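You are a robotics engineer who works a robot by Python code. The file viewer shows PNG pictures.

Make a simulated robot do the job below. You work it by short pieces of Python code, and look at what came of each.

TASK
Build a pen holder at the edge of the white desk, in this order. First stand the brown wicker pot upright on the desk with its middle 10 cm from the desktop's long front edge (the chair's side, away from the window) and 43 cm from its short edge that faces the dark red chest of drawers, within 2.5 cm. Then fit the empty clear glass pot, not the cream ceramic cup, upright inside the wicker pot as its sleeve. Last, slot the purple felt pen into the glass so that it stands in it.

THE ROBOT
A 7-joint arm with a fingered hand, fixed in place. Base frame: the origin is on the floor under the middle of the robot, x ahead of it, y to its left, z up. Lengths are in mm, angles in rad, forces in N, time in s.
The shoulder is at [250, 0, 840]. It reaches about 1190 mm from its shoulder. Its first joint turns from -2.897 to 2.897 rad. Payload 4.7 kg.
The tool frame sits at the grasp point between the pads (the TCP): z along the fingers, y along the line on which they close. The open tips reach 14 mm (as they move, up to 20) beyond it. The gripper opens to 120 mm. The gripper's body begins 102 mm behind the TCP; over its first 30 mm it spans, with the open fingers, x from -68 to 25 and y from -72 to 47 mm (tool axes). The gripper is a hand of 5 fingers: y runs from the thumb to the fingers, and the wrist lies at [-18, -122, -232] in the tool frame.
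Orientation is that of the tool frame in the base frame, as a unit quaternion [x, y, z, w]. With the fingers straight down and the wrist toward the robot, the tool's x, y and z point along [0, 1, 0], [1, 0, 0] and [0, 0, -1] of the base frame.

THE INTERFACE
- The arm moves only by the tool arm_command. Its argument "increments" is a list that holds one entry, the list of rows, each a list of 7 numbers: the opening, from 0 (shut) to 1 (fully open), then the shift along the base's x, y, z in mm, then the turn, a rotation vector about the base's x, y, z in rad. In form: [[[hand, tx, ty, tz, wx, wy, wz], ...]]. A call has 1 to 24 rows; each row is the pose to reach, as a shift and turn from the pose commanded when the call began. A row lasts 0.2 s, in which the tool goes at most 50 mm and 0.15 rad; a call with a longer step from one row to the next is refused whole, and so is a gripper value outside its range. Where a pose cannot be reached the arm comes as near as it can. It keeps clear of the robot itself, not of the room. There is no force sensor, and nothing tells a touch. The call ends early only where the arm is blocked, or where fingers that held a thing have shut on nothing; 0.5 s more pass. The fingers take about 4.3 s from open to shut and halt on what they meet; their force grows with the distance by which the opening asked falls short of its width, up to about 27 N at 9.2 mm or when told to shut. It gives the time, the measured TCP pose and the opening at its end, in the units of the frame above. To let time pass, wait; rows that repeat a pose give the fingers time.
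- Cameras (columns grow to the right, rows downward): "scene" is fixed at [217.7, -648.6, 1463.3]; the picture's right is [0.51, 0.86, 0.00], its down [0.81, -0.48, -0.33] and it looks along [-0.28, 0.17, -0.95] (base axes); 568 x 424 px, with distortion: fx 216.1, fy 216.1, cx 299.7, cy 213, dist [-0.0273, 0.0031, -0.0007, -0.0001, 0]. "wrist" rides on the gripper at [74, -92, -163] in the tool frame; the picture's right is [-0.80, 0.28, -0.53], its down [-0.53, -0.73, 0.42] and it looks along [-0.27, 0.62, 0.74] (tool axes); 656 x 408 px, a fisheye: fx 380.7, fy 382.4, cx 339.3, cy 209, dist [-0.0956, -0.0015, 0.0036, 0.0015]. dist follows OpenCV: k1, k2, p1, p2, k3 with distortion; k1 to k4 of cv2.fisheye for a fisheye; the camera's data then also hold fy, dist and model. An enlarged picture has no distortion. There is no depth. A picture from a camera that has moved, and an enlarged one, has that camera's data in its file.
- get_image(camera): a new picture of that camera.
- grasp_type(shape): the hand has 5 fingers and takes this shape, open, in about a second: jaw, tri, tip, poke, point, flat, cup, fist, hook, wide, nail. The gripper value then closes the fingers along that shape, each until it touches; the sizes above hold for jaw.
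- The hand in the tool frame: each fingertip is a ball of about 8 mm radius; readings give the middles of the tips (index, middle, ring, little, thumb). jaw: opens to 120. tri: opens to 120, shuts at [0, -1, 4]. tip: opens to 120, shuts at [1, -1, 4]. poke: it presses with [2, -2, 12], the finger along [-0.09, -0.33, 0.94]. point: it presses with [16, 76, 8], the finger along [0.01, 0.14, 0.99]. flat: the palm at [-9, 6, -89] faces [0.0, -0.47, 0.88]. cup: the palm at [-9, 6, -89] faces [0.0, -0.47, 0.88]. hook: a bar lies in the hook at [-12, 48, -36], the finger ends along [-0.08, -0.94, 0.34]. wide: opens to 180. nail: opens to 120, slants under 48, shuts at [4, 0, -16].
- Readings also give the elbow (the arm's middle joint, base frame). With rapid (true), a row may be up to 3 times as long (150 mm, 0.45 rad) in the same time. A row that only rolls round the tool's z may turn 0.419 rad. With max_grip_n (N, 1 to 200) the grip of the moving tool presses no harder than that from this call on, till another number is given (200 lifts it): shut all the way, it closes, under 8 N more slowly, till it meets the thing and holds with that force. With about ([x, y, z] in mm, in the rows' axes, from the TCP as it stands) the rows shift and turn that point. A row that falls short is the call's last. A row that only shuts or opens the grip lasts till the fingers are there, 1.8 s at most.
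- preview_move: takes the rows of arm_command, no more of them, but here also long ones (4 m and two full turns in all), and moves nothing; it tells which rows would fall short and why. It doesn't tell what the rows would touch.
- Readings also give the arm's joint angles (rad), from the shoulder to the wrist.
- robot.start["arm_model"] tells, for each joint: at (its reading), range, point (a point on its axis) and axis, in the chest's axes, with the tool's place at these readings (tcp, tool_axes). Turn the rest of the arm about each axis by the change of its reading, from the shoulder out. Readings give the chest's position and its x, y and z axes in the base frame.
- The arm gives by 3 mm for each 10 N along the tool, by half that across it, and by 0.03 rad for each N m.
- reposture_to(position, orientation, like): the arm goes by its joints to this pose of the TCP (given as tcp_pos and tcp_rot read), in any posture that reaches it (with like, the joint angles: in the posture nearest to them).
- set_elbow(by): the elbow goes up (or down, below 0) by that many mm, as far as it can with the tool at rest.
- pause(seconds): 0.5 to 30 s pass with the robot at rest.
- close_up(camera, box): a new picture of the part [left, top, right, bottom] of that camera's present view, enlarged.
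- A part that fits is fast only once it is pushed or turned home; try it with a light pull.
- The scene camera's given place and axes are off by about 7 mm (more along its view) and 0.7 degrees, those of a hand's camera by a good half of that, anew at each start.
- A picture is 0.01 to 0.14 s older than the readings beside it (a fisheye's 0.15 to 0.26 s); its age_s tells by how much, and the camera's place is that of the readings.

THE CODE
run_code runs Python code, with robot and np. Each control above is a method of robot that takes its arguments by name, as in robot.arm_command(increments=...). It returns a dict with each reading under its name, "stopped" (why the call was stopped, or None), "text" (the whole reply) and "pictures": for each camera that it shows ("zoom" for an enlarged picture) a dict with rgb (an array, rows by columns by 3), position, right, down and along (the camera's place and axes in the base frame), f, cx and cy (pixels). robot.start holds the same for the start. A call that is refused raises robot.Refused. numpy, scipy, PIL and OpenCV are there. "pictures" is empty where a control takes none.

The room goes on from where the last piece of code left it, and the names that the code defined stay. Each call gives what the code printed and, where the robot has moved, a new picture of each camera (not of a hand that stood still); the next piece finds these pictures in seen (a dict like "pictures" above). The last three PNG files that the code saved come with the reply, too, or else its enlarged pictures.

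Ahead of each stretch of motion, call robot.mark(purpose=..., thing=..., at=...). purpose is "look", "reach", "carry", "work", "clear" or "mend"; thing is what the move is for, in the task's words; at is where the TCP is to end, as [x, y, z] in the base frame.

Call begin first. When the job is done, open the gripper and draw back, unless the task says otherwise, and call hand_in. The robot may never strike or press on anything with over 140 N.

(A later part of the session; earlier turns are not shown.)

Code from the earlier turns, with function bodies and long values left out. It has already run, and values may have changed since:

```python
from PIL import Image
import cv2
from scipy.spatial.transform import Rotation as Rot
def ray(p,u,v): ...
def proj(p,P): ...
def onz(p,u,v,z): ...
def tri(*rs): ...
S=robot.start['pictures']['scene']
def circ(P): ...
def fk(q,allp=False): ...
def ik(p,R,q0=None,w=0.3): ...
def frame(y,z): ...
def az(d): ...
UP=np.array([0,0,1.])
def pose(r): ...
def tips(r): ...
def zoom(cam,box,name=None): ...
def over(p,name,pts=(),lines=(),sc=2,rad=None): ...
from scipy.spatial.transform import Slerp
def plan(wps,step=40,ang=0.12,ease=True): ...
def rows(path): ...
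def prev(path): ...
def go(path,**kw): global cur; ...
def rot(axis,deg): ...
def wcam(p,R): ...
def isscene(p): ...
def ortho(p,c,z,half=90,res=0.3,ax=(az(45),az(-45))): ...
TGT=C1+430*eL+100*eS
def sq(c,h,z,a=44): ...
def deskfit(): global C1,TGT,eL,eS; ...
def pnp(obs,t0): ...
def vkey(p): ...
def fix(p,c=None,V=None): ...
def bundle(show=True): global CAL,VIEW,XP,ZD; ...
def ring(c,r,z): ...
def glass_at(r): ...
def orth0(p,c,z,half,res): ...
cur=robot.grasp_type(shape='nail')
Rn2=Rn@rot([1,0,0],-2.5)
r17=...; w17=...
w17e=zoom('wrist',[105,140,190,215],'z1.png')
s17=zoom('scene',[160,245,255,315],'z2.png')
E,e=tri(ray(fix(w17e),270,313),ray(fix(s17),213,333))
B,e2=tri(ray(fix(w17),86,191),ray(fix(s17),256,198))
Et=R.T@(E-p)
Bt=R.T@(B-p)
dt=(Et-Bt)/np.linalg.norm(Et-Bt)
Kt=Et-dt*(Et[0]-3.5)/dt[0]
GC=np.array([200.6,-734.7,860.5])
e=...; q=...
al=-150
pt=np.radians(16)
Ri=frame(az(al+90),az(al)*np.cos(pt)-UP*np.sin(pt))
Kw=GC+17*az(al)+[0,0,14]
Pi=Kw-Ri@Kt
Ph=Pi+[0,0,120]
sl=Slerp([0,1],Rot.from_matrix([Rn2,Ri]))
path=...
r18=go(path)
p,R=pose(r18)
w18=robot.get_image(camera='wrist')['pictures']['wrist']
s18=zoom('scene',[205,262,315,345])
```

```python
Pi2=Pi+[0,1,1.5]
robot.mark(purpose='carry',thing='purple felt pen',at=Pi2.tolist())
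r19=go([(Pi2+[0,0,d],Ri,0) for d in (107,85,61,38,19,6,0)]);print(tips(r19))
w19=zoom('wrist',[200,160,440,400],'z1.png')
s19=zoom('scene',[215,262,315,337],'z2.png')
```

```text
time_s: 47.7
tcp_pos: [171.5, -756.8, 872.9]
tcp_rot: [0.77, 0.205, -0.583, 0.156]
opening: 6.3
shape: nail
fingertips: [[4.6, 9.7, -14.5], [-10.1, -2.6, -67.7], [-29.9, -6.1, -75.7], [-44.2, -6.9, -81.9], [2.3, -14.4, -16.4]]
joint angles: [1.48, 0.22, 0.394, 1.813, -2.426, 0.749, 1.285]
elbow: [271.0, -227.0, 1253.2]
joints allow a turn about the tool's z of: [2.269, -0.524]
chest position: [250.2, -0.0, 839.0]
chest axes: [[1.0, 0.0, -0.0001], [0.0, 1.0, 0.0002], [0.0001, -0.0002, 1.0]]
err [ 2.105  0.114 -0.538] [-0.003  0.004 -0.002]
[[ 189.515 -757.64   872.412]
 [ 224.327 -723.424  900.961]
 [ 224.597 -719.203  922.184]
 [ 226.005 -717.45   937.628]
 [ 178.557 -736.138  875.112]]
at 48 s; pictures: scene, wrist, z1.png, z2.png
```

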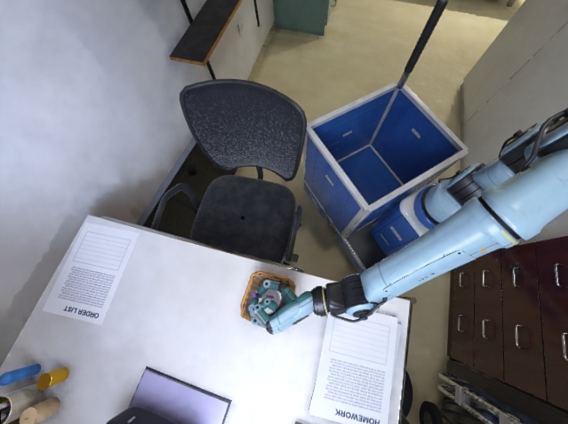

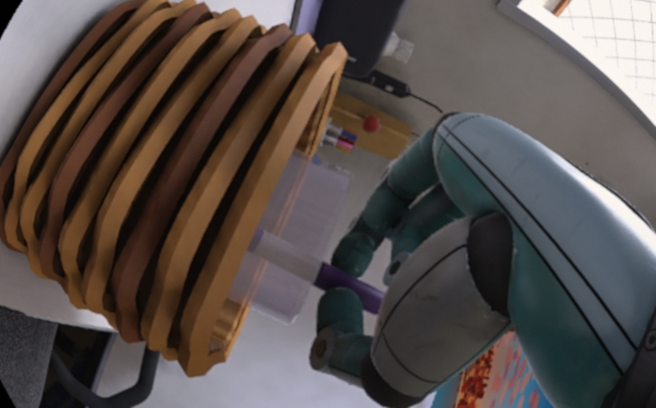

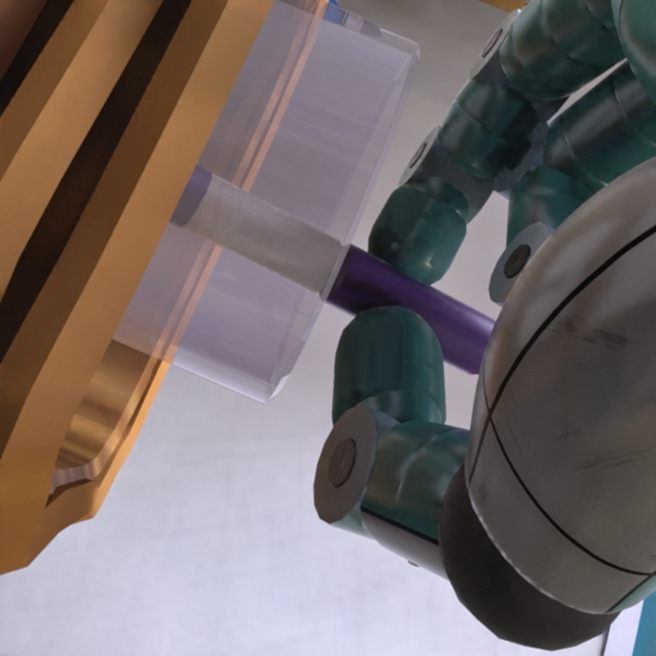

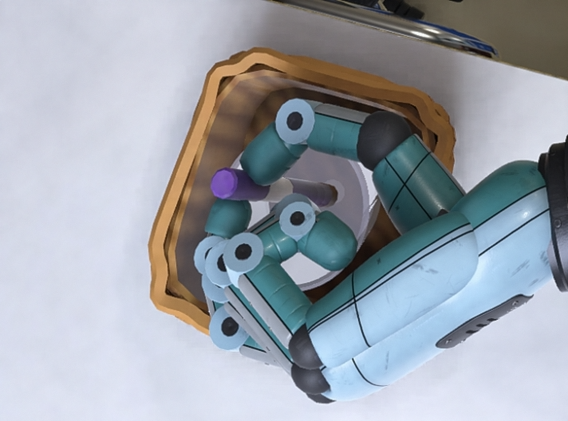

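```python
Pe=Pi2-95*az(al)+[0,0,125]
robot.mark(purpose='clear',thing='purple felt pen',at=Pe.tolist())
r20=go([(Pi2,Ri,0.22)])
w20=zoom('wrist',[200,160,440,400],'z1.png')
r21=go(plan([(Pi2-8*az(al)+[0,0,30],Ri,0.22),(Pe,Ri,0.5)],step=30))
s21=zoom('scene',[220,262,315,337],'z2.png')
```

```text
time_s: 49.5
tcp_pos: [171.5, -756.8, 873.2]
tcp_rot: [0.771, 0.206, -0.582, 0.155]
opening: 26.2
shape: nail
fingertips: [[3.2, 20.8, -13.4], [-10.3, -4.3, -57.6], [-29.8, -8.1, -67.7], [-44.3, -8.9, -75.3], [3.0, -23.4, -16.1]]
joint angles: [1.48, 0.22, 0.393, 1.813, -2.424, 0.747, 1.285]
elbow: [271.0, -227.0, 1253.2]
joints allow a turn about the tool's z of: [2.269, -0.524]
chest position: [250.2, -0.0, 839.0]
chest axes: [[1.0, 0.0, -0.0001], [0.0, 1.0, 0.0001], [0.0001, -0.0001, 1.0]]
err [ 2.105  0.114 -0.238] [-0.     0.002 -0.002]
time_s: 51.6
tcp_pos: [253.0, -709.3, 998.1]
tcp_rot: [0.771, 0.205, -0.582, 0.156]
opening: 59.2
shape: nail
fingertips: [[0.9, 38.0, -5.1], [-11.2, -4.7, -55.2], [-30.3, -8.3, -66.0], [-42.4, -8.8, -73.2], [-2.5, -39.1, -6.6]]
joint angles: [1.312, 0.072, 0.26, 1.873, -2.028, 0.709, 0.906]
elbow: [282.1, -131.0, 1299.7]
joints allow a turn about the tool's z of: [2.443, -3.491]
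chest position: [250.2, -0.0, 839.0]
chest axes: [[1.0, -0.0001, -0.0001], [0.0001, 1.0, 0.0001], [0.0001, -0.0001, 1.0]]
err [ 1.333  0.114 -0.338] [-0.003  0.001 -0.002]
at 52 s; pictures: scene, wrist, z1.png, z2.png
```

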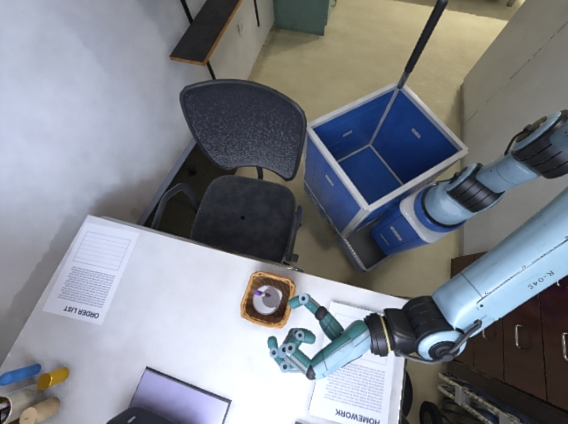

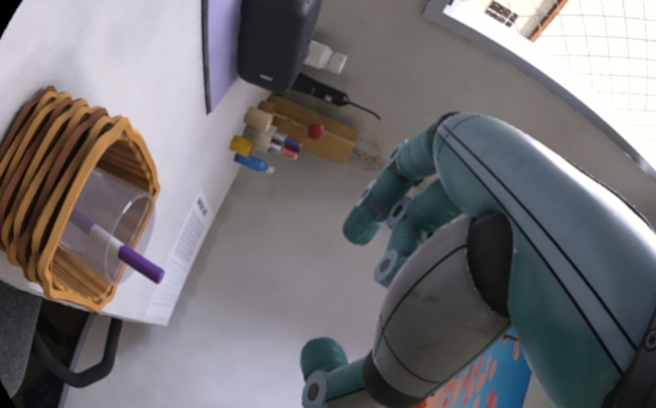

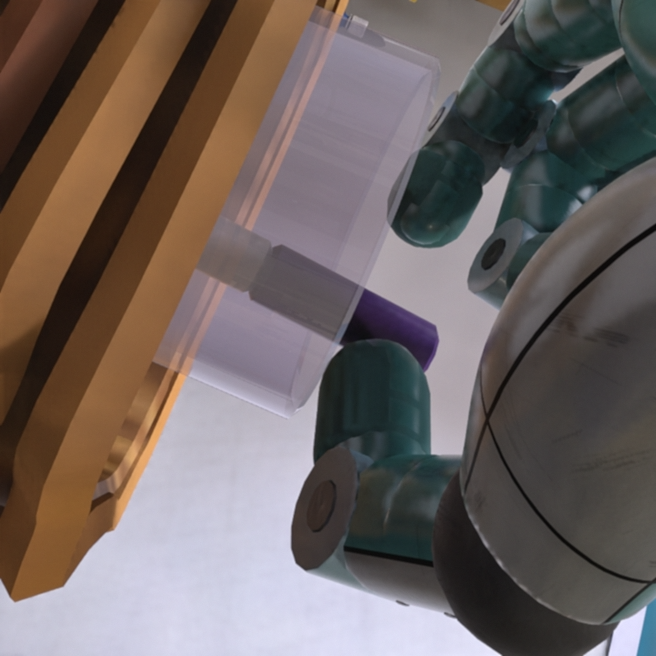

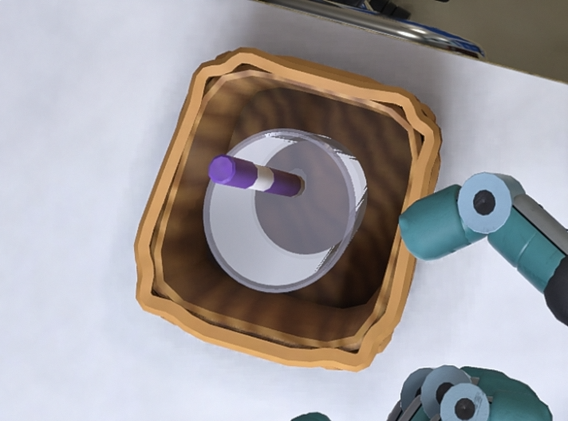

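```python
deskfit()
im=ortho(s21,TGT,839,half=90,res=0.3)
hsv=cv2.cvtColor(im,cv2.COLOR_RGB2HSV);m=((hsv[...,0]>8)&(hsv[...,0]<25)&(hsv[...,1]>90)&(hsv[...,2]>120)).astype(np.uint8)
cs=max(cv2.findContours(cv2.morphologyEx(m,cv2.MORPH_CLOSE,np.ones((5,5))),cv2.RETR_EXTERNAL,cv2.CHAIN_APPROX_NONE)[0],key=len)
(cx,cy),wh,a=cv2.minAreaRect(cs)
print('from short edge',430-(cx-300)*0.3,'from front edge',100+(cy-300)*0.3,np.array(wh)*0.3)
Sn=robot.get_image(camera='scene')['pictures']['scene']
Image.fromarray(im).save('z1.png')
Image.fromarray(np.hstack([S['rgb'],Sn['rgb']])).save('z2.png')
```

```text
target [ 199.669 -739.921  734.832] [-0.705 -0.709  0.   ]
from short edge 425.3500091552734 from front edge 96.09999084472656 [134.7 133.8]
at 52 s; pictures: z1.png, z2.png
```

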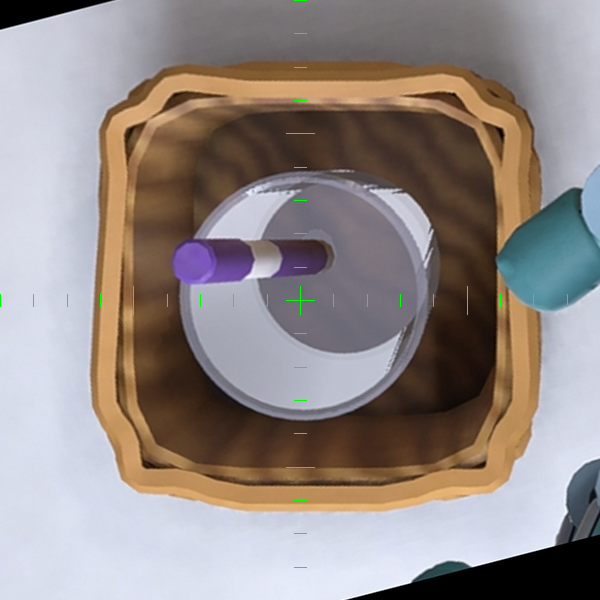

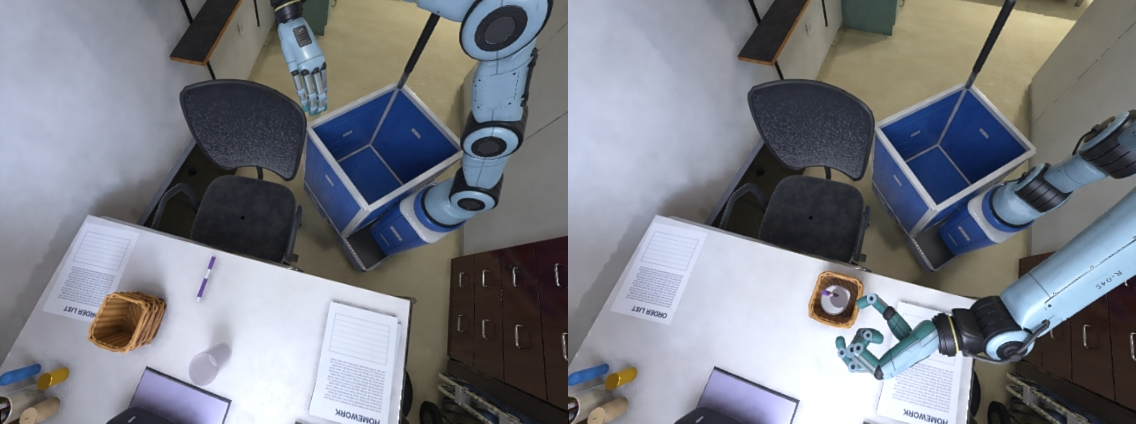

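Request:
hand_in()

```text
Handed in.
```

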